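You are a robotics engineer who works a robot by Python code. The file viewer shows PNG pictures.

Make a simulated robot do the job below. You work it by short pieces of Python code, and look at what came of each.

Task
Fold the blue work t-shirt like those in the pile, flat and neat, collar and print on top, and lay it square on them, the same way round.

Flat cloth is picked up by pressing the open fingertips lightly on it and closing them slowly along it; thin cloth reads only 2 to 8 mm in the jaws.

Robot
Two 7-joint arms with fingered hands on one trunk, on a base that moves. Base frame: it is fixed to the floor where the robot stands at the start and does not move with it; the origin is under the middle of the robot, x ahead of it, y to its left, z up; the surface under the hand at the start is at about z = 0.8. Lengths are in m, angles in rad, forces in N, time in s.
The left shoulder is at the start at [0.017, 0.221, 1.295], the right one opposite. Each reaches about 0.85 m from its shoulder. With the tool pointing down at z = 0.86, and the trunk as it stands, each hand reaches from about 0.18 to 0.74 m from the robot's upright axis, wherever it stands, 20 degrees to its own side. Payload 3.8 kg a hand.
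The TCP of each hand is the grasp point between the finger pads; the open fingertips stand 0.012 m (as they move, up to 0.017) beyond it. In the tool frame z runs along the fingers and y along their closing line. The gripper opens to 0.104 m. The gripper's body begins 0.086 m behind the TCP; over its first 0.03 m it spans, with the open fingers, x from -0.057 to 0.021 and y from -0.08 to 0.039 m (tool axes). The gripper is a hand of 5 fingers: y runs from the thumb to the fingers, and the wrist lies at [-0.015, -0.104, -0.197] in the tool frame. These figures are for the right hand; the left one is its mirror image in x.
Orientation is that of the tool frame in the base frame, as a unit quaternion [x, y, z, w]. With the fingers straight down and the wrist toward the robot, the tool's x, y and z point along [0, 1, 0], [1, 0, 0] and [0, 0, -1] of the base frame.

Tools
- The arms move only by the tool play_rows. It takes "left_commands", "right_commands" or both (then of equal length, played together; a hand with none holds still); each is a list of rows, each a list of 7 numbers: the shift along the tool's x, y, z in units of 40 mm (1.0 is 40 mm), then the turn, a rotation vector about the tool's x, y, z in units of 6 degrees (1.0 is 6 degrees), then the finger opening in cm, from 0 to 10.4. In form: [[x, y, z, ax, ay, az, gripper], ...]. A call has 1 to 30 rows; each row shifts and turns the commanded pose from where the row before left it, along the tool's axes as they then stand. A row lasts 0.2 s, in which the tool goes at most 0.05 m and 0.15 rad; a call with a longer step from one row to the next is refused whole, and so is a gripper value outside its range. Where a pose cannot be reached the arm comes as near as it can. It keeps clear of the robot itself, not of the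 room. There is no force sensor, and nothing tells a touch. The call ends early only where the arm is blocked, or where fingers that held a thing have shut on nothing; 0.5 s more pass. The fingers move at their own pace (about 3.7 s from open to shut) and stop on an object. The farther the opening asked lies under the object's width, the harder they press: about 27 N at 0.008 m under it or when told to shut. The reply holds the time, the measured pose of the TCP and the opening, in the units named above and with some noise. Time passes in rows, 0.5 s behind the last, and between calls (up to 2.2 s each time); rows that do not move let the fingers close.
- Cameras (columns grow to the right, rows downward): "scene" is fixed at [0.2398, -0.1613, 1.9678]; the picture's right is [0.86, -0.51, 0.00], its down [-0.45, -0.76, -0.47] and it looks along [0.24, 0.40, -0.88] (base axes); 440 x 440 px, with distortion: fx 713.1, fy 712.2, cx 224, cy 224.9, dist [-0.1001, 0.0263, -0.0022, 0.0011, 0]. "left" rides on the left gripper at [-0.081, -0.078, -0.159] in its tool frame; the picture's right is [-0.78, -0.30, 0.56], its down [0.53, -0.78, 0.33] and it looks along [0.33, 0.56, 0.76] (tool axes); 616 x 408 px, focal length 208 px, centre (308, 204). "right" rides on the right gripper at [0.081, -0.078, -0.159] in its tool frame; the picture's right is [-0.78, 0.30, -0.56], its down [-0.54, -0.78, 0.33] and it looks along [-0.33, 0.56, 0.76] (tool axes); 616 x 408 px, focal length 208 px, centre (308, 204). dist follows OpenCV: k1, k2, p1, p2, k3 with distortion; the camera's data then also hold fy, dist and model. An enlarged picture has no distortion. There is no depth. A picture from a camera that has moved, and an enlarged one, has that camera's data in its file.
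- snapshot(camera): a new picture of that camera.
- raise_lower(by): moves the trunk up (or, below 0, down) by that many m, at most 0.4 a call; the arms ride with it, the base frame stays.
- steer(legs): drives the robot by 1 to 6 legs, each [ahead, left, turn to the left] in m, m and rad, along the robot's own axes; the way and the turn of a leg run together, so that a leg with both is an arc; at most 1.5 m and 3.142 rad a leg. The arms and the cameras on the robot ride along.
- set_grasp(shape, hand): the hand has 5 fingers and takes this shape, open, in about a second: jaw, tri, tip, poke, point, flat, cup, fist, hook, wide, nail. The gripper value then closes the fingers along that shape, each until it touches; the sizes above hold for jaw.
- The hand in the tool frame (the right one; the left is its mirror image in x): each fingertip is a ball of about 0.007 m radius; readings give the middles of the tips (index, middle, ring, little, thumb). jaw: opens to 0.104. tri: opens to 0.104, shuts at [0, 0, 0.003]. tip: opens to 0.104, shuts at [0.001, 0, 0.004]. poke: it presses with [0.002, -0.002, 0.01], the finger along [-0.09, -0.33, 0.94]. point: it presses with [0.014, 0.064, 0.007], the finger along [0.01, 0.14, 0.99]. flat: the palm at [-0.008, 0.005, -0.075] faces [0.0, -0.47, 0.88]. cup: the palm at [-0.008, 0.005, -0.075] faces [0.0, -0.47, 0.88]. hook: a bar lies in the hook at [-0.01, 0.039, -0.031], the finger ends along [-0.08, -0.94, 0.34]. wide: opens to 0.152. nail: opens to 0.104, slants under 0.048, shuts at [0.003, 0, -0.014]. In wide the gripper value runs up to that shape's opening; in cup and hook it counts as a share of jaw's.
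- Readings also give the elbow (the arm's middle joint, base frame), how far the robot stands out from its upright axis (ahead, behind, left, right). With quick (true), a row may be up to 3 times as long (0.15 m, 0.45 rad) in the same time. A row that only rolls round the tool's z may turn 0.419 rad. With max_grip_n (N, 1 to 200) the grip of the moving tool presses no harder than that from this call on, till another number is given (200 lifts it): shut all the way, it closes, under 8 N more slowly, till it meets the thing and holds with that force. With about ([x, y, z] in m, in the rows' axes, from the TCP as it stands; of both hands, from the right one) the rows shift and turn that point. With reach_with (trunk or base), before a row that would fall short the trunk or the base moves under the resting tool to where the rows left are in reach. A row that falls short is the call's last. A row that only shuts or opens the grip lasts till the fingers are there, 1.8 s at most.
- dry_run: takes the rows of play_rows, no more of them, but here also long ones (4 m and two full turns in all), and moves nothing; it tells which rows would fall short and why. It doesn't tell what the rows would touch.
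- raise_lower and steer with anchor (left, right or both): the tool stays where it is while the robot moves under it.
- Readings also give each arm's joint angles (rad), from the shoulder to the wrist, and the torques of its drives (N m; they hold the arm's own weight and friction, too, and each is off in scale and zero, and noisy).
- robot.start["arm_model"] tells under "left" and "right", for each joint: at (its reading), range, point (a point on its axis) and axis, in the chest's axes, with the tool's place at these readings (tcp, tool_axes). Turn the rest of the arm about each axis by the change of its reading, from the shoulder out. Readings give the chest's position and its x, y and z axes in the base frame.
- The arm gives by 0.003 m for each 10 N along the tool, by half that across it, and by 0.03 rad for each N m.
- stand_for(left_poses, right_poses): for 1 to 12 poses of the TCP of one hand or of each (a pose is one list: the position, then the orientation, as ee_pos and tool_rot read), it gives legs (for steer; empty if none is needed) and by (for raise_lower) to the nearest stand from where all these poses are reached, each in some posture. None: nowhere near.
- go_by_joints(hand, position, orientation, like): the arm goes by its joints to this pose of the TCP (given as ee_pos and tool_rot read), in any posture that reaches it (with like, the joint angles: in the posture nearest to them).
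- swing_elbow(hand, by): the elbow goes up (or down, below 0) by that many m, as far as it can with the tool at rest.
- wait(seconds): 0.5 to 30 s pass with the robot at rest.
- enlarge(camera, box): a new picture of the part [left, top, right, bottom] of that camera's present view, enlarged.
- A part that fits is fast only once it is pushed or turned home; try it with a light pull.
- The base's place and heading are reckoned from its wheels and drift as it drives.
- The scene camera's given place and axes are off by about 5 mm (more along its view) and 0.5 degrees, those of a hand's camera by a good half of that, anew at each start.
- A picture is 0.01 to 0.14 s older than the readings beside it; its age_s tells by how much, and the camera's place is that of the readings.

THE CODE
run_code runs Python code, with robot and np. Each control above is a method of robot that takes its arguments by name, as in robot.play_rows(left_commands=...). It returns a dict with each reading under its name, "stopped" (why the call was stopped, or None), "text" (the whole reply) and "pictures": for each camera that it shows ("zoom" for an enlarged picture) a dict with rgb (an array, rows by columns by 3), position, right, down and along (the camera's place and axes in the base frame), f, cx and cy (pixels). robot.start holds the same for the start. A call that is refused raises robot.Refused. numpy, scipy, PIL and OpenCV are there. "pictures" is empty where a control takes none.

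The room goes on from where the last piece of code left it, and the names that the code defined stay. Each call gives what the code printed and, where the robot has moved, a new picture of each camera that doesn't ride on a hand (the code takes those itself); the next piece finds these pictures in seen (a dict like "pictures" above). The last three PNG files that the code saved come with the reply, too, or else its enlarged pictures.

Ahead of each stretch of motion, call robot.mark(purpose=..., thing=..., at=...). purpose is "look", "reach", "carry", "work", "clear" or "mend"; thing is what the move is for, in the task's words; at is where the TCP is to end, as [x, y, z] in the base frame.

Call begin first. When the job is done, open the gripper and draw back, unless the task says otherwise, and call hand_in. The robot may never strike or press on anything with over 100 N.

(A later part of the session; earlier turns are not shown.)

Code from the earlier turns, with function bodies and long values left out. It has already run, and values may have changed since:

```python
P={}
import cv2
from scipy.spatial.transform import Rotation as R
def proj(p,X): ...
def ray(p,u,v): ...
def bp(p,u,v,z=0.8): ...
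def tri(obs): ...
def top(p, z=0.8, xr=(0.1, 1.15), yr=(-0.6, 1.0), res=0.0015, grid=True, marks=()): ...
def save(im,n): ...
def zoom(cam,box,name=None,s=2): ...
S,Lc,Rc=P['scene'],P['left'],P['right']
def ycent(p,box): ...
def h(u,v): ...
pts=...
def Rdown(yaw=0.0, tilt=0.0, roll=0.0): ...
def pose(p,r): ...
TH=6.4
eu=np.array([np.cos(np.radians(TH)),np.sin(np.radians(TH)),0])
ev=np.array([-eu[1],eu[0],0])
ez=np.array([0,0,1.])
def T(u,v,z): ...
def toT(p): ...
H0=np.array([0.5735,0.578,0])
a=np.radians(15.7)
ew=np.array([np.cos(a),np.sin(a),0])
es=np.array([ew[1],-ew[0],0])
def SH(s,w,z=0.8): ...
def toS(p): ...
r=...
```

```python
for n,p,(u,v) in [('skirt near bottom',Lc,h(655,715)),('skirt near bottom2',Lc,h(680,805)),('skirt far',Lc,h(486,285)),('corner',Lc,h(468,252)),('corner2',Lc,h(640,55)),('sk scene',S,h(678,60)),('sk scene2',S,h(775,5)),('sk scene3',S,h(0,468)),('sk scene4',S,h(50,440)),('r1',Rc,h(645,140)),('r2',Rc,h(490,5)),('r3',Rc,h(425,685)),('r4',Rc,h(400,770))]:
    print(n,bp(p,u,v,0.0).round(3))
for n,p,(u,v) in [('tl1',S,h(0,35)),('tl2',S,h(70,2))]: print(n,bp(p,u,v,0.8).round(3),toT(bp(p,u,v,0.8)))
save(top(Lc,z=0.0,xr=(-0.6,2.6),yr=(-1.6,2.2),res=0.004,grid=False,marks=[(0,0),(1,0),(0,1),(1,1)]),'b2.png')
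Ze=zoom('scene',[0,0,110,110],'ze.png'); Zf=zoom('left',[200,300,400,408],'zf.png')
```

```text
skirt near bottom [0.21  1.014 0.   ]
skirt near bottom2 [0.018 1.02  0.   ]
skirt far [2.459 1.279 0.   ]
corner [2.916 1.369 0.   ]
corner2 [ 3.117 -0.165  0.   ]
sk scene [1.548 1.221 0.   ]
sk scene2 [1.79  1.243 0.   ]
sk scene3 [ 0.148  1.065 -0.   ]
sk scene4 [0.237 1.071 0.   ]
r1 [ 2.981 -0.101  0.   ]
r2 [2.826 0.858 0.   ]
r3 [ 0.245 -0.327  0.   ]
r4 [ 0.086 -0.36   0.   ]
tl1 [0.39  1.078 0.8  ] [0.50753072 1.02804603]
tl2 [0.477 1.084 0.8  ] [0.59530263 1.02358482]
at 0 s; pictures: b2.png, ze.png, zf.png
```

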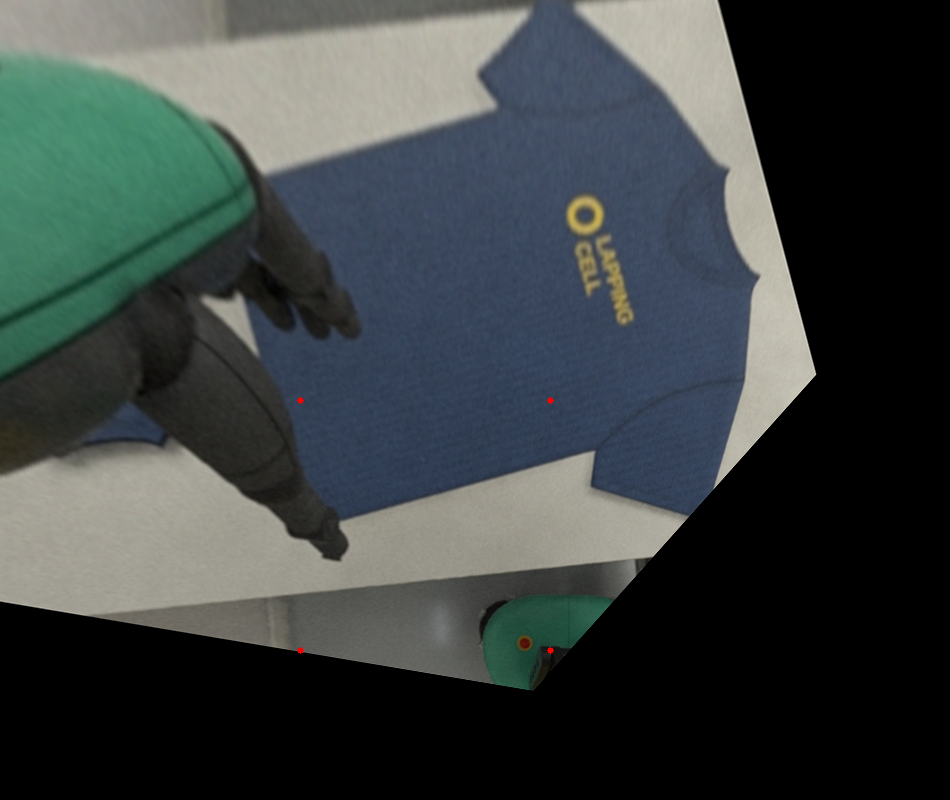

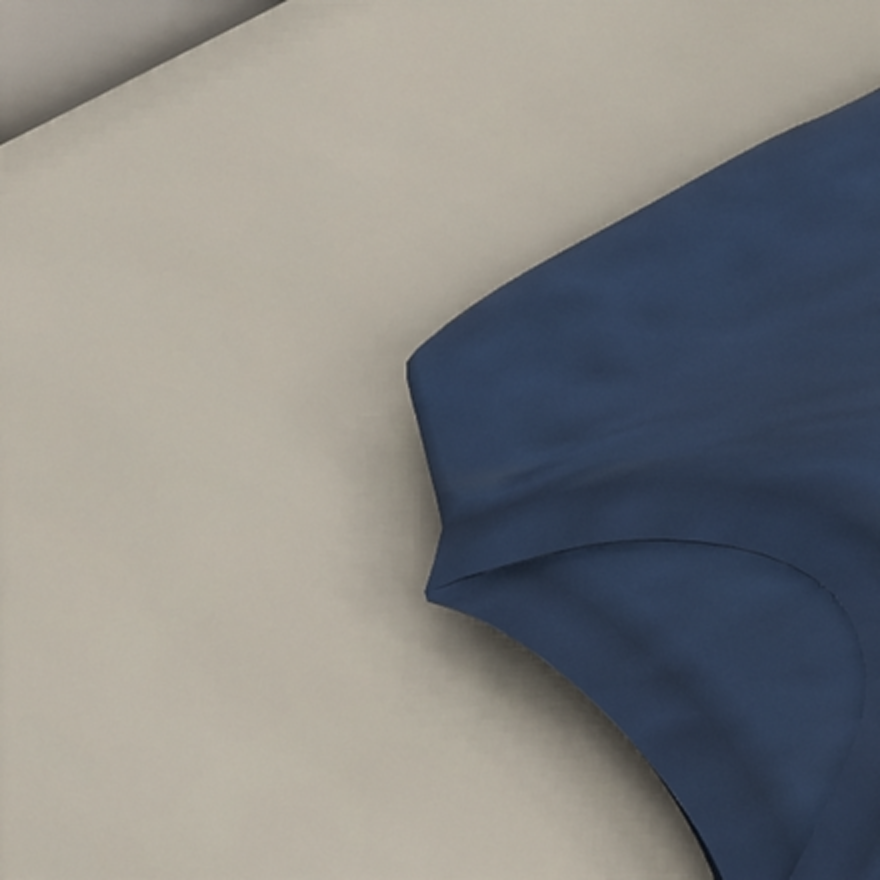

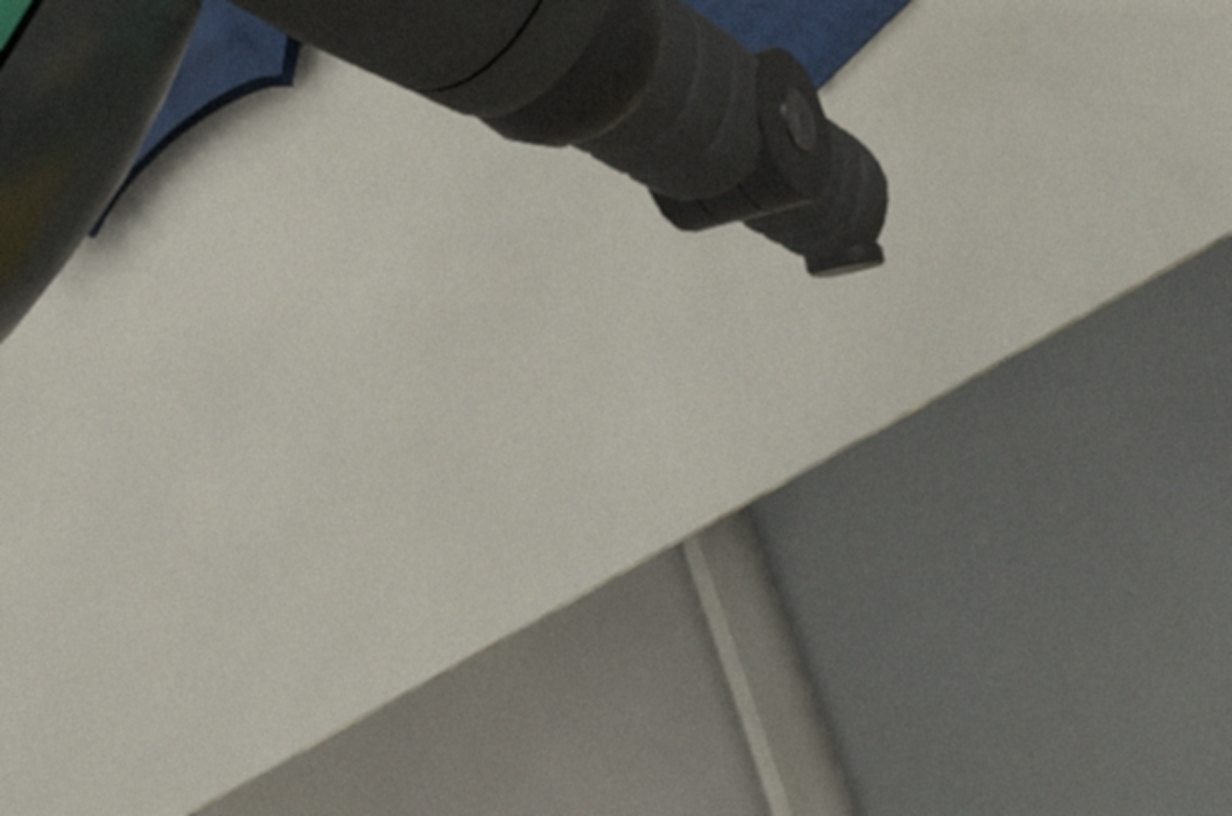

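```python
AM=robot.start['arm_model']
def fk(hand,q):
    m=AM[hand]; Rr=np.eye(3); t=np.zeros(3); pts=[]
    for i in range(7):
        p=np.array(m['point'][i]); ax=np.array(m['axis'][i]); ax=ax/np.linalg.norm(ax)
        pts.append(Rr@p+t)
        Ri=R.from_rotvec(ax*(q[i]-m['at'][i])).as_matrix()
        t=t+Rr@(p-Ri@p); Rr=Rr@Ri
    return Rr@np.array(m['tcp'])+t, Rr@np.array(m['tool_axes']).T, pts
for hnd in AM:
    m=AM[hnd]; pts=np.array(m['point'])
    print(hnd,[round(float(np.linalg.norm(pts[j]-pts[i])),3) for i,j in((1,3),(3,5),(1,5))])
    for e in (0.035,0.3,0.6,1.0):
        q=np.array(m['at']); q[3]=e; _,_,pp=fk(hnd,q); print(e,np.linalg.norm(pp[5]-pp[1]).round(3),end='; ')
    print()
for v in (0.0,0.2,0.4,0.6):
  for u in (0.85,0.88,0.91,0.94):
    r=robot.stand_for(left_poses=[pose(T(u,v+0.22,0.815),Rdown(TH))],right_poses=[pose(T(u,v-0.22,0.815),Rdown(TH))])
    print(v,u,r.get('legs'),r.get('by'), toT(r['legs'][0]).round(3) if r.get('legs') else None)
```

```text
left [0.294, 0.329, 0.253]
0.035 0.621; 0.3 0.622; 0.6 0.61; 1.0 0.573; 
right [0.293, 0.329, 0.34]
0.035 0.621; 0.3 0.622; 0.6 0.61; 1.0 0.573; 
0.0 0.85 [[0.15, 0.075, 0.0]] -0.2 [0.157 0.058]
0.0 0.88 [[0.15, 0.075, 0.0]] -0.2 [0.157 0.058]
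0.0 0.91 None None None
0.0 0.94 None None None
0.2 0.85 [[0.15, 0.225, 0.0]] -0.2 [0.174 0.207]
0.2 0.88 [[0.15, 0.225, 0.0]] -0.2 [0.174 0.207]
0.2 0.91 [[0.15, 0.225, 0.0]] -0.2 [0.174 0.207]
0.2 0.94 None None None
0.4 0.85 [[0.075, 0.375, 0.0]] -0.3 [0.116 0.364]
0.4 0.88 [[0.075, 0.375, 0.0]] -0.3 [0.116 0.364]
0.4 0.91 None None None
0.4 0.94 None None None
0.6 0.85 [[0.075, 0.675, 0.0]] -0.2 [0.15  0.662]
0.6 0.88 [[0.075, 0.675, 0.0]] -0.2 [0.15  0.662]
0.6 0.91 None None None
0.6 0.94 None None None
at 0 s; pictures: scene
```

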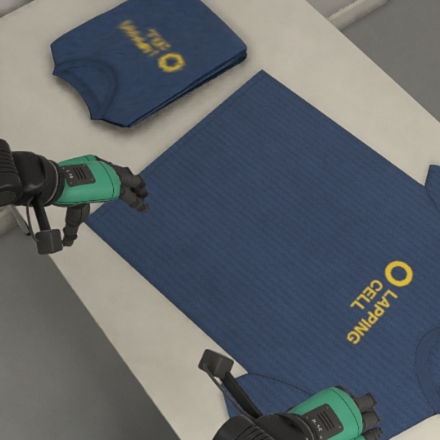

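```python
last=robot.start
CMD={}
def sync(r,hands=('left','right')):
    for hd in hands:
        CMD[hd]=[np.array(r[hd+'_ee_pos'],float),R.from_quat(r[hd+'_tool_rot']),CMD[hd][2] if hd in CMD else 10.4]
def show(r,full=False):
    global last; last=r
    print('t',r['t'],'stopped',r['stopped'],'base',r['robot x, y, heading'],'chest',r['chest position'],'out',r['stands out'])
    for hd in('left','right'):
        p=np.array(r[hd+'_ee_pos']); 
        e=(p-CMD[hd][0])*1000 if hd in CMD else 0
        er=np.degrees((R.from_quat(r[hd+'_tool_rot'])*CMD[hd][1].inv()).as_rotvec()) if hd in CMD else 0
        print(' ',hd,p,'uv',toT(p).round(3),'err mm',np.round(e,1),'deg',np.round(er,1),'w',r[hd+'_grip_width'],'elbow uv',toT(r[hd+'_elbow']).round(2),r[hd+'_elbow'][2])
        if full: print('     q',r[hd+'_joint angles'],'tau',r[hd+'_joint torques'],'\n     tips',r[hd+'_fingertips'])
def leg_to(x,y,hd,r=None):
    bx,by,bh=(r or last)['robot x, y, heading']; th=hd-bh
    d=np.array([x-bx,y-by]); c,s_=np.cos(bh),np.sin(bh); d=np.array([c*d[0]+s_*d[1],-s_*d[0]+c*d[1]])
    if abs(th)>1e-6:
        M=np.array([[np.sin(th),-(1-np.cos(th))],[1-np.cos(th),np.sin(th)]])/th; d=np.linalg.solve(M,d)
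    return [float(d[0]),float(d[1]),float(th)]
from scipy.spatial.transform import Slerp
def mkrows(hd,poses,commit=True):
    p,Rr,g=CMD[hd]; rows=[]
    for (p2,R2,g2) in poses:
        d=Rr.inv().apply(np.array(p2)-p)/0.04; w=np.degrees((Rr.inv()*R2).as_rotvec())/6
        rows.append([float(x) for x in (*d,*w,g2)]); p,Rr,g=np.array(p2,float),R2,g2
    if commit: CMD[hd]=[p,Rr,g]
    return rows
def interp(hd,wps,n,ease=True,start=None):
    # wps: list of (p,R,g); smooth spline through them, n rows
    from scipy.interpolate import PchipInterpolator
    st=start or CMD[hd]; W=[st]+list(wps)
    Pp=np.array([w[0] for w in W],float); G=np.array([w[2] for w in W],float)
    seg=np.array([max(np.linalg.norm(Pp[i+1]-Pp[i]),0.3*(W[i][1].inv()*W[i+1][1]).magnitude(),1e-4) for i in range(len(W)-1)])
    s=np.r_[0,np.cumsum(seg)]/seg.sum()
    t=np.arange(1,n+1)/n
    if ease: t=0.5*t+0.5*(3*t*t-2*t**3)
    f=PchipInterpolator(s,Pp); sl=Slerp(s,R.concatenate([w[1] for w in W])); t=np.clip(t,0,s[-1])
    return [(f(x),sl(x),float(np.interp(x,s,G))) for x in t]
def play(L=None,Rr=None,dry=False,full=False,**kw):
    a={}; keep={k:list(v) for k,v in CMD.items()}
    if L is not None: a['left_commands']=mkrows('left',L,not dry)
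    if Rr is not None: a['right_commands']=mkrows('right',Rr,not dry)
    if dry:
        r=robot.dry_run(**a); print(r['text']); return r
    try: r=robot.play_rows(**a,**kw)
    except Exception:
        CMD.update(keep); raise
    show(r,full)
    if r['stopped']: print(r['text'])
    return r
sync(last)
GL=SH(0.03,0.142); GR=SH(0.632,0.142); print(GL,GR,toT(GL),toT(GR))
robot.mark(purpose='reach',thing='blue work t-shirt',at=[float(x) for x in GR])
b=T(0.116,0.2,0)
r=robot.steer(legs=[leg_to(b[0],b[1],np.radians(11))]); sync(r); show(r,True); print(r['text'][-600:])
```

```text
[0.71832024 0.58754451 0.8       ] [0.88122171 0.00800408 0.8       ] [0.77933657 0.5038125 ] [ 0.87662207 -0.09027465]
t 1.9 stopped None base [0.0979, 0.2211, 0.202] chest [0.0703, 0.2095, 1.2962] out [0.5, 0.39, 0.46, 0.34]
  left [0.354  0.6109 1.0712] uv [0.42  0.568] err mm [0. 0. 0.] deg [0. 0. 0.] w 0.1037 elbow uv [0.06 0.59] 1.0601
     q [-0.239, 0.578, 0.524, 2.501, 0.768, -1.679, 0.185] tau [4.56, 6.68, 3.51, 4.21, -0.19, 0.71, 0.02] 
     tips [[-0.006, 0.0581, 0.0032], [0.011, 0.0593, 0.0036], [0.0275, 0.0604, 0.0004], [0.0429, 0.0572, -0.0196], [0.0001, -0.0592, 0.0026]]
  right [0.5227 0.2426 1.0969] uv [0.546 0.183] err mm [0. 0. 0.] deg [0. 0. 0.] w 0.1037 elbow uv [0.29 0.02] 1.039
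     q [0.436, -0.026, -0.476, 2.183, -0.147, -1.993, 0.4] tau [11.2, -2.57, 1.9, 4.94, -0.34, 0.76, 0.07] 
     tips [[0.0062, 0.0583, 0.0027], [-0.0114, 0.0589, 0.004], [-0.0284, 0.0593, -0.0002], [-0.0427, 0.0564, -0.0194], [-0.0001, -0.0585, 0.0015]]
_shape: jaw
right_fingertips: [[0.0062, 0.0583, 0.0027], [-0.0114, 0.0589, 0.004], [-0.0284, 0.0593, -0.0002], [-0.0427, 0.0564, -0.0194], [-0.0001, -0.0585, 0.0015]]
right_joint angles: [0.436, -0.026, -0.476, 2.183, -0.147, -1.993, 0.4]
right_joint torques: [11.2, -2.57, 1.9, 4.94, -0.34, 0.76, 0.07]
right_elbow: [0.2901, 0.0539, 1.039]
trunk travel left (down, up): [-0.366, 0.09]
robot x, y, heading: [0.0979, 0.2211, 0.202]
stands out: [0.5, 0.39, 0.46, 0.34]
chest position: [0.0703, 0.2095, 1.2962]
chest axes: [[0.9786, 0.2045, -0.0214], [-0.2045, 0.9789, 0.0022], [0.0214, 0.0022, 0.9998]]
at 2 s; pictures: scene
```

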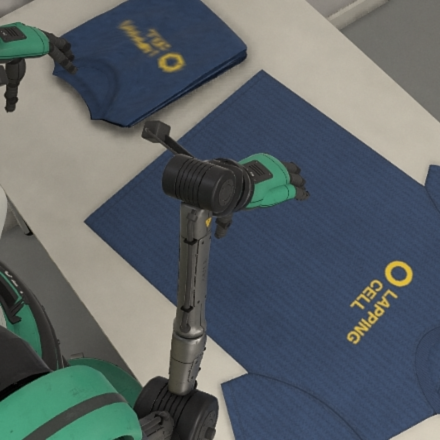

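```python
def snap(c,name=None,s=2):
    p=robot.snapshot(camera=c)['pictures'][c]
    if name: save(cv2.resize(p['rgb'],None,fx=s,fy=s,interpolation=cv2.INTER_CUBIC),name)
    return p
L1=snap('left','l1.png'); R1=snap('right','r1.png')
lm=[(0.81,0.6473),(0.3369,0.5086),(0.444,0.107),(0.923,0.243),(0.963,0.274),(0.395,0.112),(0.353,-0.037),(0.541,-0.097),(0.946,0.021),(0.83,-0.077),(0.685,-0.118),(0.769,0.123)]
save(np.vstack([top(L1,z=0.805,marks=lm,xr=(0.2,1.1),yr=(-0.3,1.1)),top(R1,z=0.805,marks=lm,xr=(0.2,1.1),yr=(-0.3,1.1))]),'t1.png')
```

```text
at 2 s; pictures: l1.png, r1.png, t1.png
```

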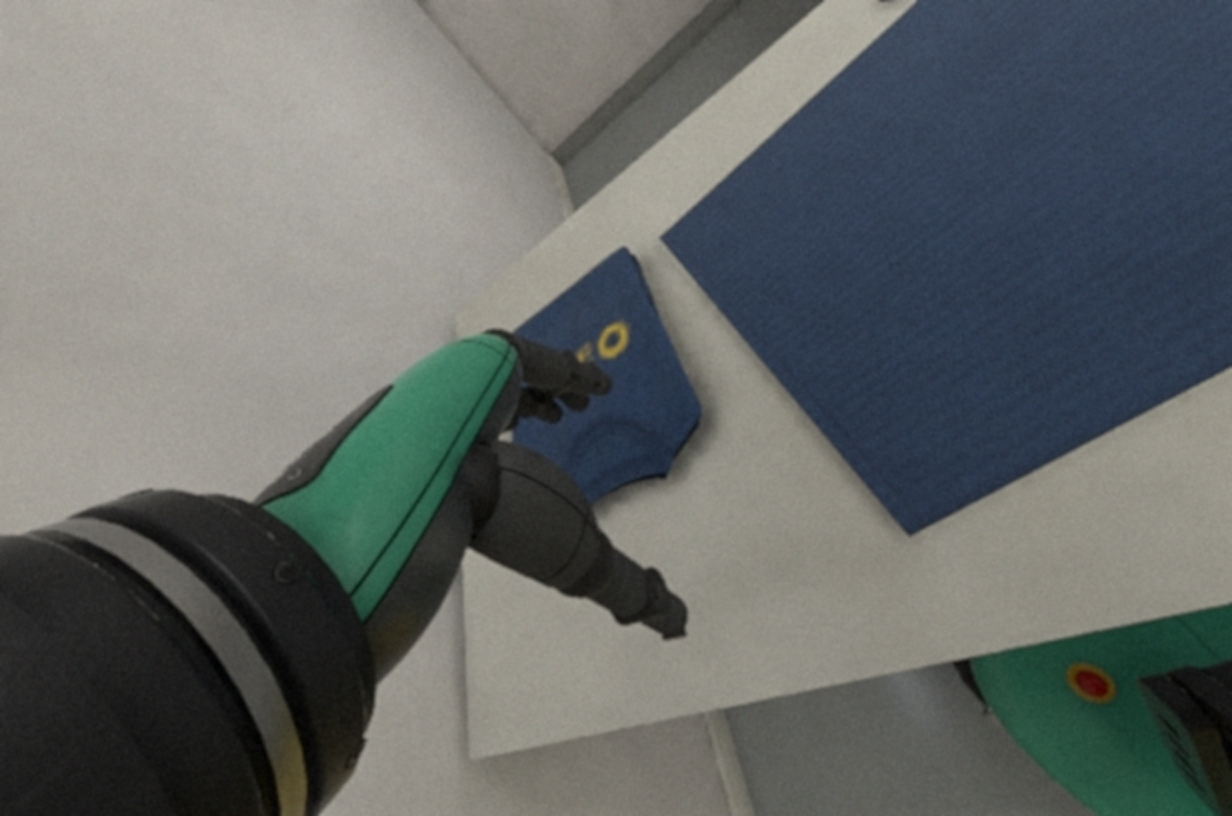

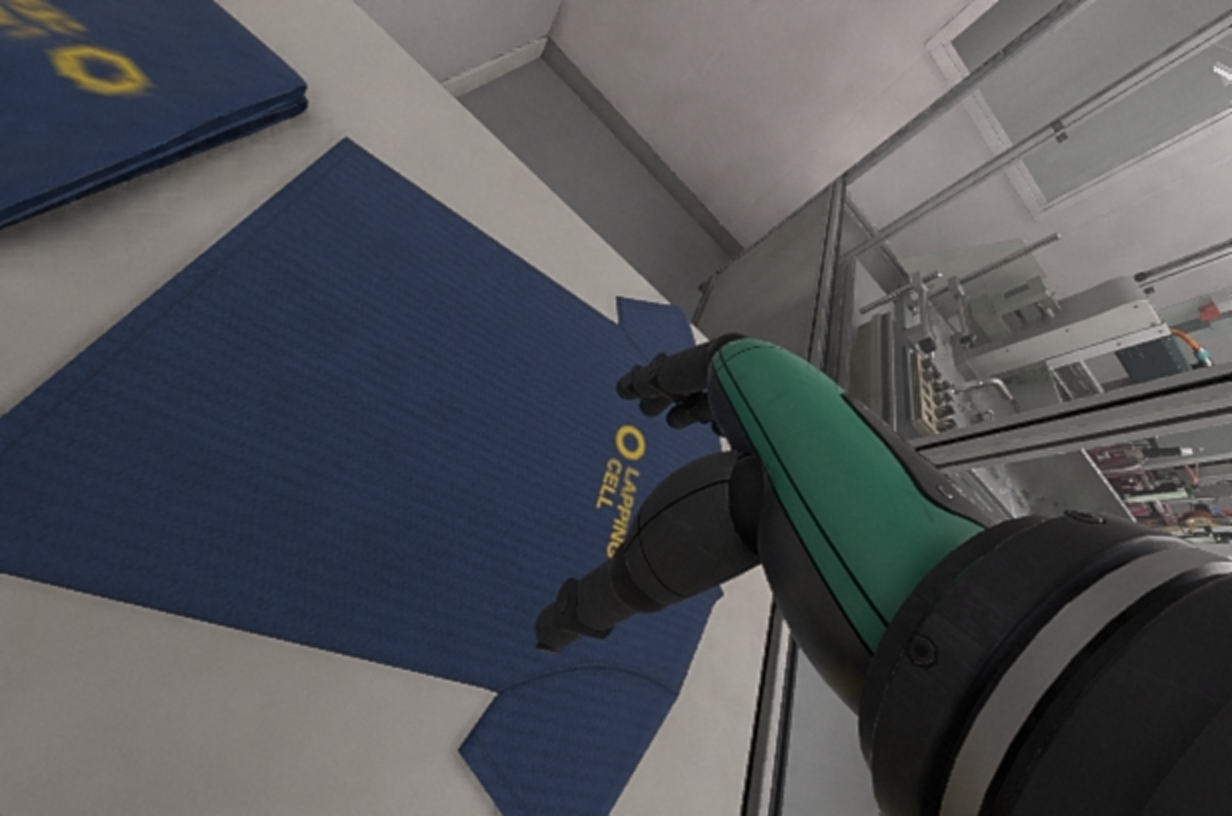

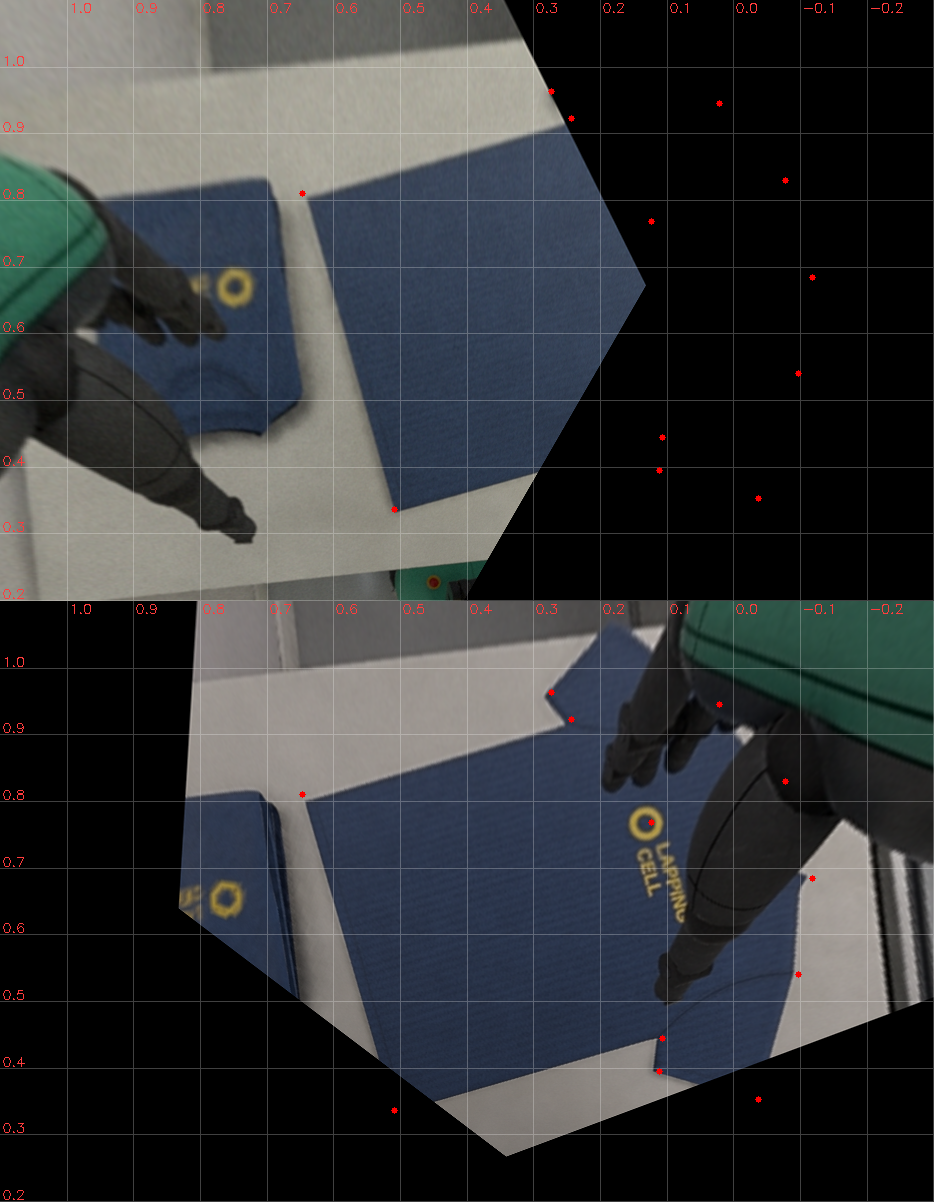

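```python
for k,o in {'pile ring':[(S,*h(343,126)),(L1,*h(613,340)),(R1,*h(100,70))],
 'hemfar':[(S,*h(524,139)),(L1,*h(660,238)),(R1,*h(347,137))],
 'hemnear':[(S,*h(172,441)),(L1,*h(911,535))],
 'pile far corner':[(S,*h(493,98)),(L1,*h(624,247)),(R1,*h(305,84))],
 'pile sh':[(S,*h(253,250)),(L1,*h(700,415))],
 'pile collar':[(S,*h(183,237)),(L1,*h(664,473))],
 'ring':[(S,*h(797,547)),(R1,*h(630,442))],
 'armn':[(S,*h(497,745)),(R1,*h(497,692))]}.items():
    X,e=tri(o); print(k,X.round(4),toT(X).round(3),e)
print(toT(bp(L1,*h(471,757),0.8)),toT(bp(L1,*h(1230,606),0.8)))
YW=15.7
L=[(GL+[0,0,0.015],Rdown(YW),5.0)]; Rr=[(GR+[0,0,0.015],Rdown(YW),5.0)]
play(L,Rr,dry=True)
for z in (1.12,1.15):
    play([(SH(0.03,0.13,z),Rdown(YW),5.0)],[(SH(0.632,0.09,z),Rdown(YW),5.0)],dry=True)
```

```text
pile ring [0.64   0.7302 0.8374] [0.717 0.654] [array([-0.6,  1.3]), array([-0.3,  0.2]), array([ 1.2, -1.3])]
hemfar [0.8053 0.643  0.8034] [0.872 0.549] [array([-0.8,  2.1]), array([-1.1,  0.1]), array([ 1.2, -0.4])]
hemnear [0.3344 0.5061 0.8072] [0.389 0.466] [array([-1. ,  0.6]), array([-0.6, -1.3])]
pile far corner [0.7942 0.6889 0.832 ] [0.866 0.596] [array([-0.8,  1.1]), array([-0.4,  0.4]), array([ 1.5, -0.5])]
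pile sh [0.4929 0.6433 0.831 ] [0.562 0.584] [array([-0.3,  0.8]), array([-0.6, -0.5])]
pile collar [0.4441 0.7009 0.8236] [0.519 0.647] [array([ 0.2, -0.5]), array([0.4, 0.3])]
ring [0.7765 0.1276 0.7926] [0.786 0.04 ] [array([-0.2,  0.3]), array([ 0.1, -0.3])]
armn [0.4466 0.1105 0.7934] [0.456 0.06 ] [array([-0.7,  0.2]), array([ 0.5, -0.6])]
[0.30686278 1.01428811] [0.29859849 0.33806824]
left hand would fall short: row 1 (row 1: the arm is stretched; short by 0.012 m and 0.0 rad; the last pose is in reach with the trunk moved by -0.1 m; with reach_with the robot looks for a place from which the rows are in reach)
right hand would fall short: row 1 (row 1: the arm is stretched; short by 0.078 m and 0.0 rad; the last pose is in reach with the trunk moved by -0.25 m; with reach_with the robot looks for a place from which the rows are in reach)
left fingertips at the last pose, as now bent (base frame): [[0.777, 0.6, 0.811], [0.773, 0.616, 0.81], [0.769, 0.633, 0.814], [0.762, 0.646, 0.833], [0.662, 0.574, 0.812]]
right fingertips at the last pose, as now bent (base frame): [[0.936, 0.032, 0.812], [0.942, 0.016, 0.811], [0.946, -0.001, 0.815], [0.948, -0.016, 0.834], [0.825, -0.006, 0.813]]
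every row is in reach
left fingertips at the last pose, as now bent (base frame): [[0.765, 0.597, 1.116], [0.762, 0.614, 1.115], [0.758, 0.63, 1.119], [0.751, 0.644, 1.138], [0.651, 0.571, 1.117]]
right fingertips at the last pose, as now bent (base frame): [[0.886, 0.018, 1.117], [0.892, 0.002, 1.116], [0.896, -0.015, 1.12], [0.899, -0.029, 1.139], [0.775, -0.02, 1.118]]
every row is in reach
left fingertips at the last pose, as now bent (base frame): [[0.765, 0.597, 1.146], [0.762, 0.614, 1.145], [0.758, 0.63, 1.149], [0.751, 0.644, 1.168], [0.651, 0.571, 1.147]]
right fingertips at the last pose, as now bent (base frame): [[0.886, 0.018, 1.147], [0.892, 0.002, 1.146], [0.896, -0.015, 1.15], [0.899, -0.03, 1.169], [0.775, -0.02, 1.148]]
at 2 s; pictures: scene
```

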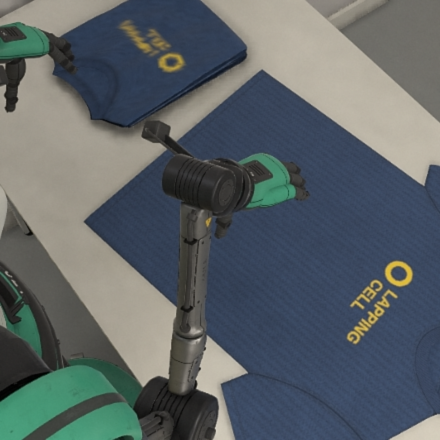

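```python
robot.mark(purpose='reach',thing='blue work t-shirt',at=[float(x) for x in GR+[0,0,0.015]])
L=interp('left',[(SH(0.03,0.13,1.15),Rdown(YW),5.0)],13); Rr=interp('right',[(SH(0.632,0.09,1.15),Rdown(YW),5.0)],13)
r=play(L,Rr,full=True)
```

```text
t 5.1 stopped None base [0.098, 0.2211, 0.202] chest [0.0714, 0.2125, 1.2961] out [0.74, 0.39, 0.37, 0.43]
  left [0.7076 0.5869 1.1482] uv [0.769 0.504] err mm [ 0.8  2.6 -1.8] deg [0.2 0.3 0.2] w 0.0481 elbow uv [0.37 0.53] 1.2
     q [1.152, 0.321, -0.431, 1.117, 0.424, -1.492, 0.279] tau [19.39, 1.94, 3.37, 6.19, -0.23, 0.71, 0.11] 
     tips [[-0.0055, 0.031, 0.0048], [0.011, 0.0318, 0.0043], [0.0276, 0.0316, 0.0001], [0.0423, 0.0333, -0.0121], [-0.0001, -0.0322, 0.0032]]
  right [ 0.8316 -0.004   1.1497] uv [ 0.826 -0.097] err mm [ 0.4  2.1 -0.3] deg [-0.1  0.2 -0.2] w 0.0494 elbow uv [ 0.42 -0.1 ] 1.2168
     q [1.194, 0.396, -0.134, 0.899, 0.454, -1.436, -0.202] tau [19.5, 2.57, 2.68, 6.54, -0.05, 0.57, 0.06] 
     tips [[0.0059, 0.0308, 0.0036], [-0.0105, 0.0318, 0.0039], [-0.027, 0.0324, -0.0005], [-0.042, 0.0348, -0.0124], [0.0001, -0.0322, 0.0029]]
at 5 s; pictures: scene
```

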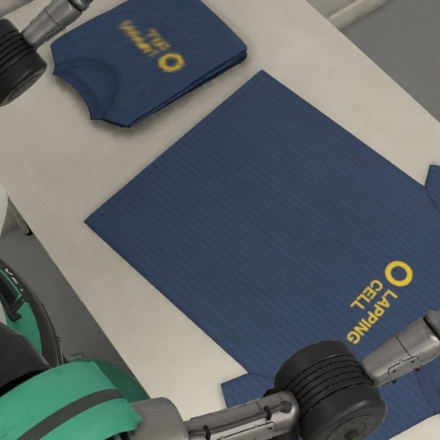

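```python
r=robot.raise_lower(by=-0.25); sync(r); show(r,True); print(r['chest axes'],r['trunk travel left (down, up)'])
L2=snap('left','l1.png'); R2=snap('right','r1.png')
save(np.hstack([top(L2,z=0.80,marks=lm+[GL],xr=(0.4,1.0),yr=(0.3,0.8),res=0.001),top(R2,z=0.80,marks=lm+[GR],xr=(0.5,1.1),yr=(-0.2,0.3),res=0.001)]),'t1.png')
```

```text
t 8.8 stopped None base [0.0978, 0.221, 0.202] chest [0.1483, 0.2282, 1.0337] out [0.74, 0.39, 0.37, 0.43]
  left [0.7073 0.5864 0.9013] uv [0.768 0.504] err mm [0. 0. 0.] deg [0. 0. 0.] w 0.0492 elbow uv [0.42 0.54] 0.8769
     q [1.227, 0.319, -0.237, 1.557, 0.328, -1.77, 0.274] tau [17.05, 2.24, 2.65, 5.13, -0.05, 0.74, 0.0] 
     tips [[-0.0065, 0.032, 0.0048], [0.0108, 0.0314, 0.0041], [0.0276, 0.0316, 0.0001], [0.0423, 0.0333, -0.0121], [-0.0001, -0.0322, 0.0032]]
  right [ 0.8308 -0.0038  0.9019] uv [ 0.825 -0.096] err mm [0. 0. 0.] deg [0. 0. 0.] w 0.0498 elbow uv [ 0.47 -0.12] 0.8918
     q [1.23, 0.49, -0.035, 1.4, 0.52, -1.689, -0.099] tau [16.79, 4.07, 3.44, 5.12, -0.12, 0.77, -0.02] 
     tips [[0.0062, 0.0317, 0.0036], [-0.0105, 0.0318, 0.0039], [-0.027, 0.0324, -0.0005], [-0.042, 0.0348, -0.0124], [-0.0001, -0.0328, 0.0035]]
[[0.9353, 0.195, -0.2952], [-0.2041, 0.9789, 0.0], [0.289, 0.0603, 0.9554]] [-0.116, 0.34]
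Traceback (most recent call last):
  File "code14", line 4, in <module>
    save(np.hstack([top(L2,z=0.80,marks=lm+[GL],xr=(0.4,1.0),yr=(0.3,0.8),res=0.001),top(R2,z=0.80,marks=lm+[GR],xr=(0.5,1.1),yr=(-0.2,0.3),res=0.001)]),'t1.png')
         ~~~~~~~~~^^^^^^^^^^^^^^^^^^^^^^^^^^^^^^^^^^^^^^^^^^^^^^^^^^^^^^^^^^^^^^^^^^^^^^^^^^^^^^^^^^^^^^^^^^^^^^^^^^^^^^^^^^^^^^^^^^^^^^^^^^^^^^^^^^^^^^
ValueError: all the input array dimensions except for the concatenation axis must match exactly, but along dimension 0, the array at index 0 has size 600 and the array at index 1 has size 601
at 9 s; pictures: scene, l1.png, r1.png
```

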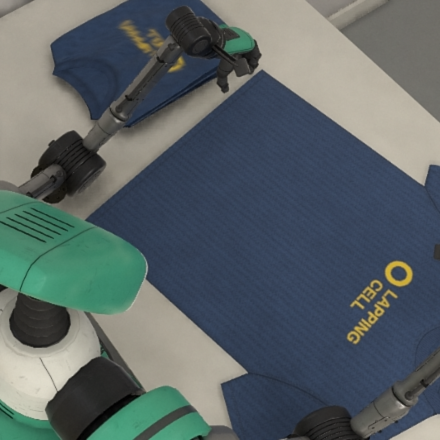

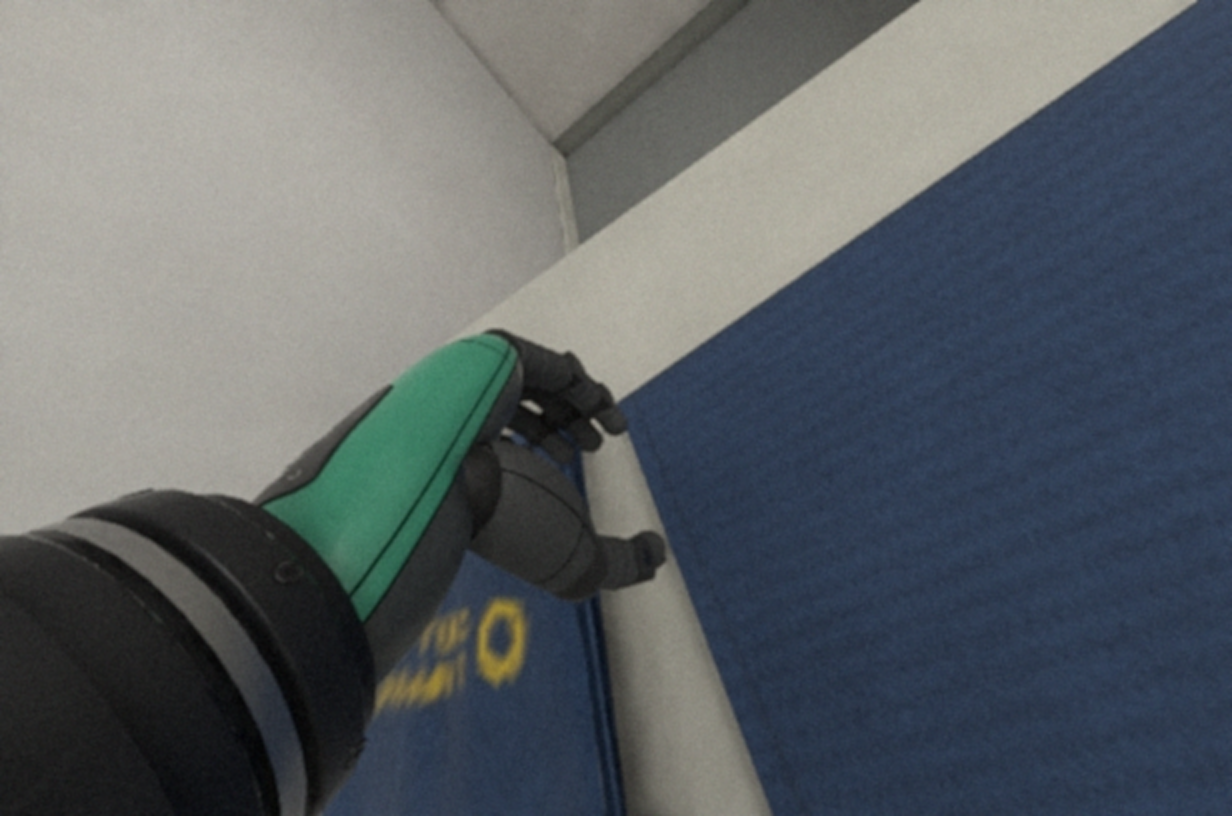

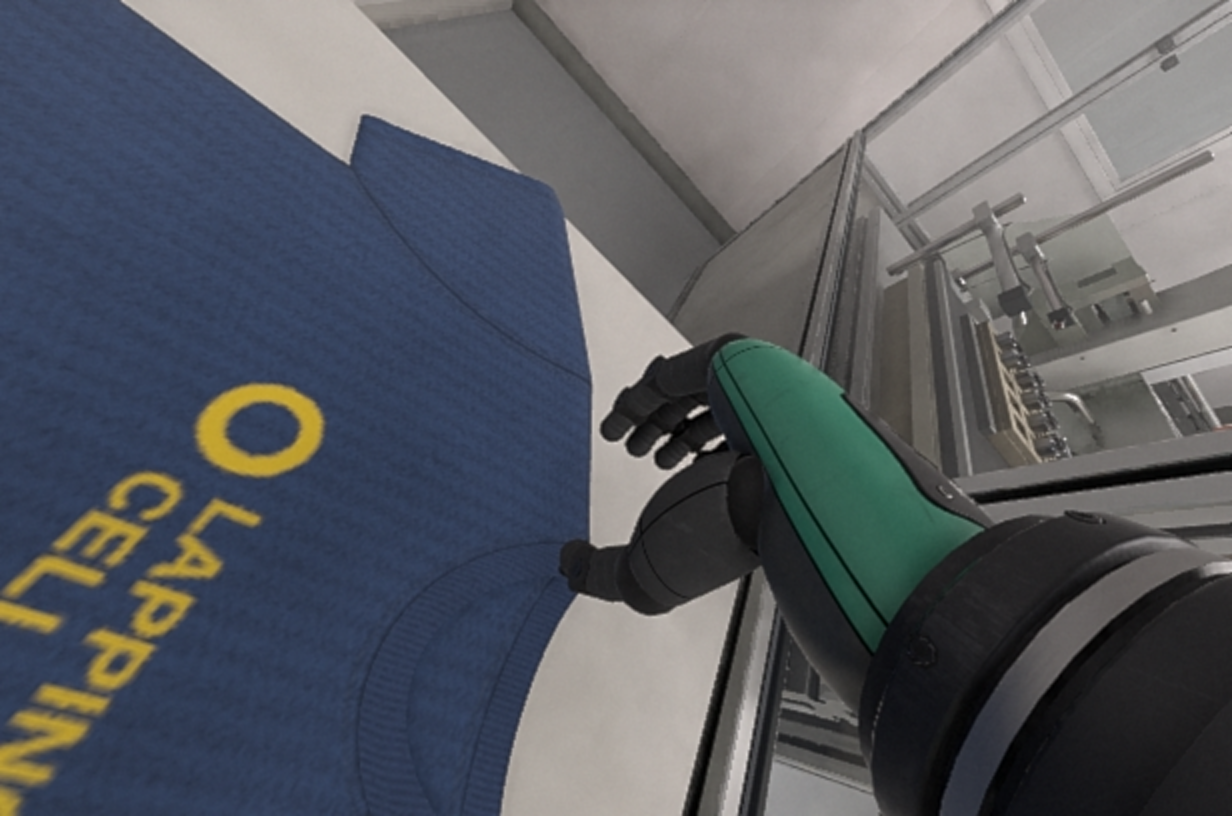

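```python
def hs(*ims):
    H=max(i.shape[0] for i in ims); return np.hstack([np.pad(i,((0,H-i.shape[0]),(0,4),(0,0))) for i in ims])
def chest(r): return np.array(r['chest position']),np.array(r['chest axes']).T
def fkw(hd,q,ch):
    p,Rm,pts=fk(hd,q); return ch[0]+ch[1]@p, ch[1]@Rm,[ch[0]+ch[1]@x for x in pts]
def jac(hd,q,ch):
    p,Rm,_=fkw(hd,q,ch); J=np.zeros((6,7))
    for i in range(7):
        q2=np.array(q,float); q2[i]+=1e-5; p2,R2,_=fkw(hd,q2,ch)
        J[:3,i]=(p2-p)/1e-5; J[3:,i]=R.from_matrix(R2@np.linalg.inv(Rm)).as_rotvec()/1e-5
    return J
def ik(hd,q,ch,p,Rr,it=30):
    q=np.array(q,float); rg=np.array(AM[hd]['range'])
    for _ in range(it):
        p0,R0,_=fkw(hd,q,ch); e=np.r_[p-p0,(Rr*R.from_matrix(R0).inv()).as_rotvec()]
        if np.linalg.norm(e)<1e-4: break
        J=jac(hd,q,ch); free=np.ones(7,bool)
        for _2 in range(3):
            Jf=J*free; dq=Jf.T@np.linalg.solve(Jf@Jf.T+1e-4*np.eye(6),e)
            bad=((q+dq<rg[:,0])|(q+dq>rg[:,1]))&free
            if not bad.any(): break
            free&=~bad
        q=np.clip(q+dq*min(1,0.2/max(np.abs(dq).max(),1e-9)),rg[:,0],rg[:,1])
    return q,np.linalg.norm(e[:3]),np.linalg.norm(e[3:])
def predict(hd,poses,r=None,ch=None,q=None,every=3):
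    r=r or last; ch=ch or chest(r); q=np.array(r[hd+'_joint angles']) if q is None else q
    for i,(p,Rr,g) in enumerate(poses):
        q,e,er=ik(hd,q,ch,np.array(p),Rr); pts=fkw(hd,q,ch)[2]
        if i%every==0 or i==len(poses)-1: print(hd,i,'tcp',toT(p).round(2),round(p[2],2),'err',round(e,3),round(er,2),'elbow',toT(pts[3]).round(2),pts[3][2].round(3),'q',q.round(2))
    return q
predict('left',interp('left',[(GL+[0,0,0.012],Rdown(YW),5.)],4));predict('right',interp('right',[(GR+[0,0,0.012],Rdown(YW),5.)],4))
print(tri([(L1,*h(660,238)),(L2,*h(617,403))]))
print(tri([(R1,*h(630,442)),(R2,*h(259,430))]),tri([(Rc,*h(454,228)),(R2,*h(259,430))]),tri([(Rc,*h(433,112)),(R2,*h(349,164))]))
save(hs(top(L2,z=0.80,marks=lm+[GL],xr=(0.4,1.0),yr=(0.3,0.8),res=0.001),top(R2,z=0.80,marks=lm+[GR],xr=(0.5,1.1),yr=(-0.2,0.3),res=0.001)),'t1.png')
```

```text
left 0 tcp [0.77 0.5 ] 0.88 err 0.0 0.0 elbow [0.42 0.54] 0.868 q [ 1.19  0.32 -0.24  1.56  0.32 -1.73  0.27]
left 3 tcp [0.78 0.5 ] 0.81 err 0.0 0.0 elbow [0.39 0.54] 0.839 q [ 1.06  0.32 -0.25  1.53  0.3  -1.58  0.28]
right 0 tcp [ 0.84 -0.1 ] 0.88 err 0.0 0.0 elbow [ 0.47 -0.12] 0.888 q [ 1.22  0.48 -0.04  1.36  0.51 -1.64 -0.11]
right 3 tcp [ 0.88 -0.09] 0.81 err 0.0 0.0 elbow [ 0.47 -0.1 ] 0.884 q [ 1.22  0.42 -0.08  1.12  0.48 -1.41 -0.17]
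(array([0.80497412, 0.64189146, 0.80452738]), [array([-1. , -0.3]), array([1.8, 0.6])])
(array([0.77021092, 0.12965882, 0.79910574]), [array([-0. ,  0.2]), array([ 0.1, -0.5])]) (array([0.76948119, 0.12747152, 0.80020073]), [array([-0.4, -0.5]), array([1. , 1.2])]) (array([0.92061043, 0.24462192, 0.80108684]), [array([-0.1, -0.2]), array([0. , 0.5])])
at 9 s; pictures: t1.png
```

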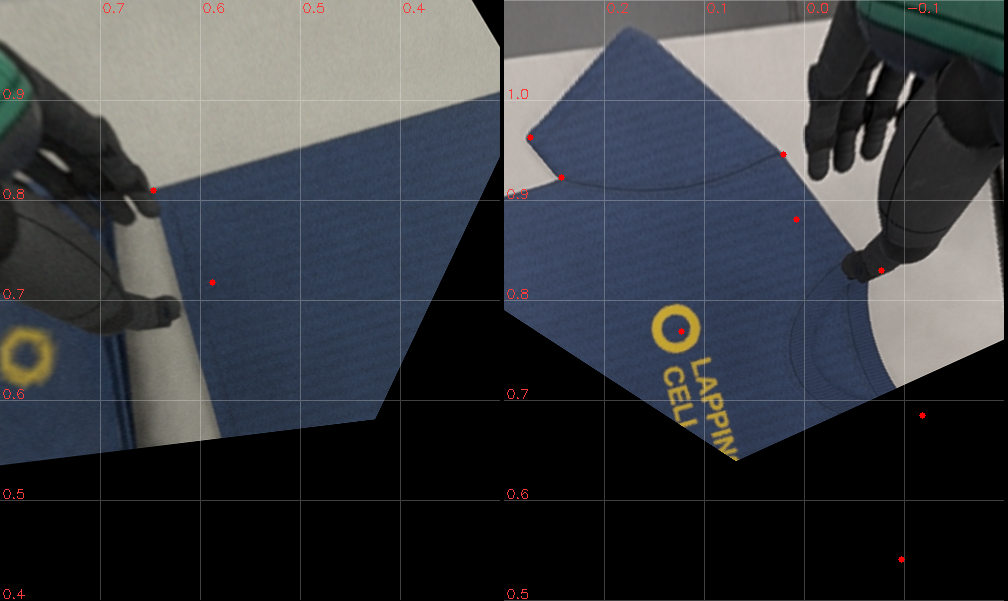

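```python
r=robot.swing_elbow(hand='left',by=0.09); show(r)
r=robot.swing_elbow(hand='right',by=0.035); show(r)
GL=SH(0.030,0.142)+[-0.001,-0.002,0]; GR=SH(0.632,0.142)+[0,0.002,0]
def at(p,z): return np.array([p[0],p[1],z])
L=interp('left',[(at(GL,0.824),Rdown(YW),5.)],6); Rr=interp('right',[(at(GR,0.824),Rdown(YW),5.)],6)
predict('left',L);predict('right',Rr)
if last['left_elbow'][2]>0.94:
    r=play(L,Rr,full=True)
    L3=snap('left','l1.png'); R3=snap('right','r1.png')
```

```text
t 10.3 stopped None base [0.098, 0.2211, 0.202] chest [0.1492, 0.2285, 1.0343] out [0.74, 0.39, 0.49, 0.43]
  left [0.7081 0.5861 0.8982] uv [0.769 0.504] err mm [ 0.8 -0.3 -3.1] deg [ 0.   0.3 -0.1] w 0.0492 elbow uv [0.39 0.64] 0.9689
  right [ 0.8322 -0.004   0.8995] uv [ 0.827 -0.097] err mm [ 1.4 -0.2 -2.4] deg [-0.   0.2 -0. ] w 0.0498 elbow uv [ 0.47 -0.12] 0.8918
t 11.4 stopped None base [0.098, 0.2211, 0.202] chest [0.1495, 0.2286, 1.0338] out [0.74, 0.39, 0.49, 0.48]
  left [0.7084 0.5862 0.898 ] uv [0.769 0.504] err mm [ 1.1 -0.2 -3.3] deg [ 0.   0.3 -0.1] w 0.0492 elbow uv [0.39 0.64] 0.969
  right [ 0.8321 -0.0037  0.8998] uv [ 0.827 -0.096] err mm [ 1.3  0.1 -2.1] deg [-0.   0.2 -0. ] w 0.0498 elbow uv [ 0.45 -0.18] 0.9269
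left 0 tcp [0.77 0.5 ] 0.89 err 0.0 0.0 elbow [0.39 0.64] 0.966 q [ 1.54  0.77 -0.91  1.57  0.89 -1.48  0.66]
left 3 tcp [0.78 0.5 ] 0.85 err 0.0 0.0 elbow [0.39 0.64] 0.949 q [ 1.47  0.77 -0.94  1.56  0.85 -1.39  0.68]
left 5 tcp [0.78 0.5 ] 0.82 err 0.0 0.0 elbow [0.39 0.64] 0.941 q [ 1.43  0.77 -0.96  1.55  0.83 -1.34  0.69]
right 0 tcp [ 0.83 -0.1 ] 0.89 err 0.0 0.0 elbow [ 0.45 -0.18] 0.924 q [ 1.29  0.75 -0.39  1.38  0.85 -1.51  0.09]
right 3 tcp [ 0.86 -0.09] 0.85 err 0.0 0.0 elbow [ 0.46 -0.16] 0.917 q [ 1.29  0.68 -0.43  1.23  0.8  -1.38  0.03]
right 5 tcp [ 0.88 -0.09] 0.82 err 0.0 0.0 elbow [ 0.47 -0.15] 0.915 q [ 1.31  0.64 -0.45  1.13  0.79 -1.32 -0.  ]
t 13.2 stopped None base [0.098, 0.2211, 0.202] chest [0.1493, 0.2286, 1.0338] out [0.8, 0.39, 0.48, 0.45]
  left [0.7181 0.5858 0.8216] uv [0.779 0.502] err mm [ 0.8  0.3 -2.4] deg [ 0. -0. -0.] w 0.0492 elbow uv [0.39 0.64] 0.938
     q [1.419, 0.761, -0.942, 1.539, 0.819, -1.346, 0.684] tau [16.65, 3.14, 7.35, 3.0, -0.38, 0.5, 0.04] 
     tips [[-0.0065, 0.032, 0.0048], [0.0108, 0.0314, 0.0041], [0.0276, 0.0316, 0.0001], [0.0432, 0.0344, -0.0125], [-0.0001, -0.0322, 0.0032]]
  right [0.8819 0.0102 0.821 ] uv [ 0.878 -0.088] err mm [ 0.7  0.2 -3. ] deg [-0.2  0.1  0.1] w 0.0498 elbow uv [ 0.47 -0.15] 0.9151
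     q [1.307, 0.63, -0.443, 1.121, 0.777, -1.316, -0.01] tau [17.84, 4.65, 6.17, 5.4, -0.12, 0.78, 0.09] 
     tips [[0.0062, 0.0317, 0.0036], [-0.0105, 0.0318, 0.0039], [-0.027, 0.0324, -0.0005], [-0.042, 0.0348, -0.0124], [-0.0001, -0.0328, 0.0035]]
at 13 s; pictures: scene, l1.png, r1.png
```

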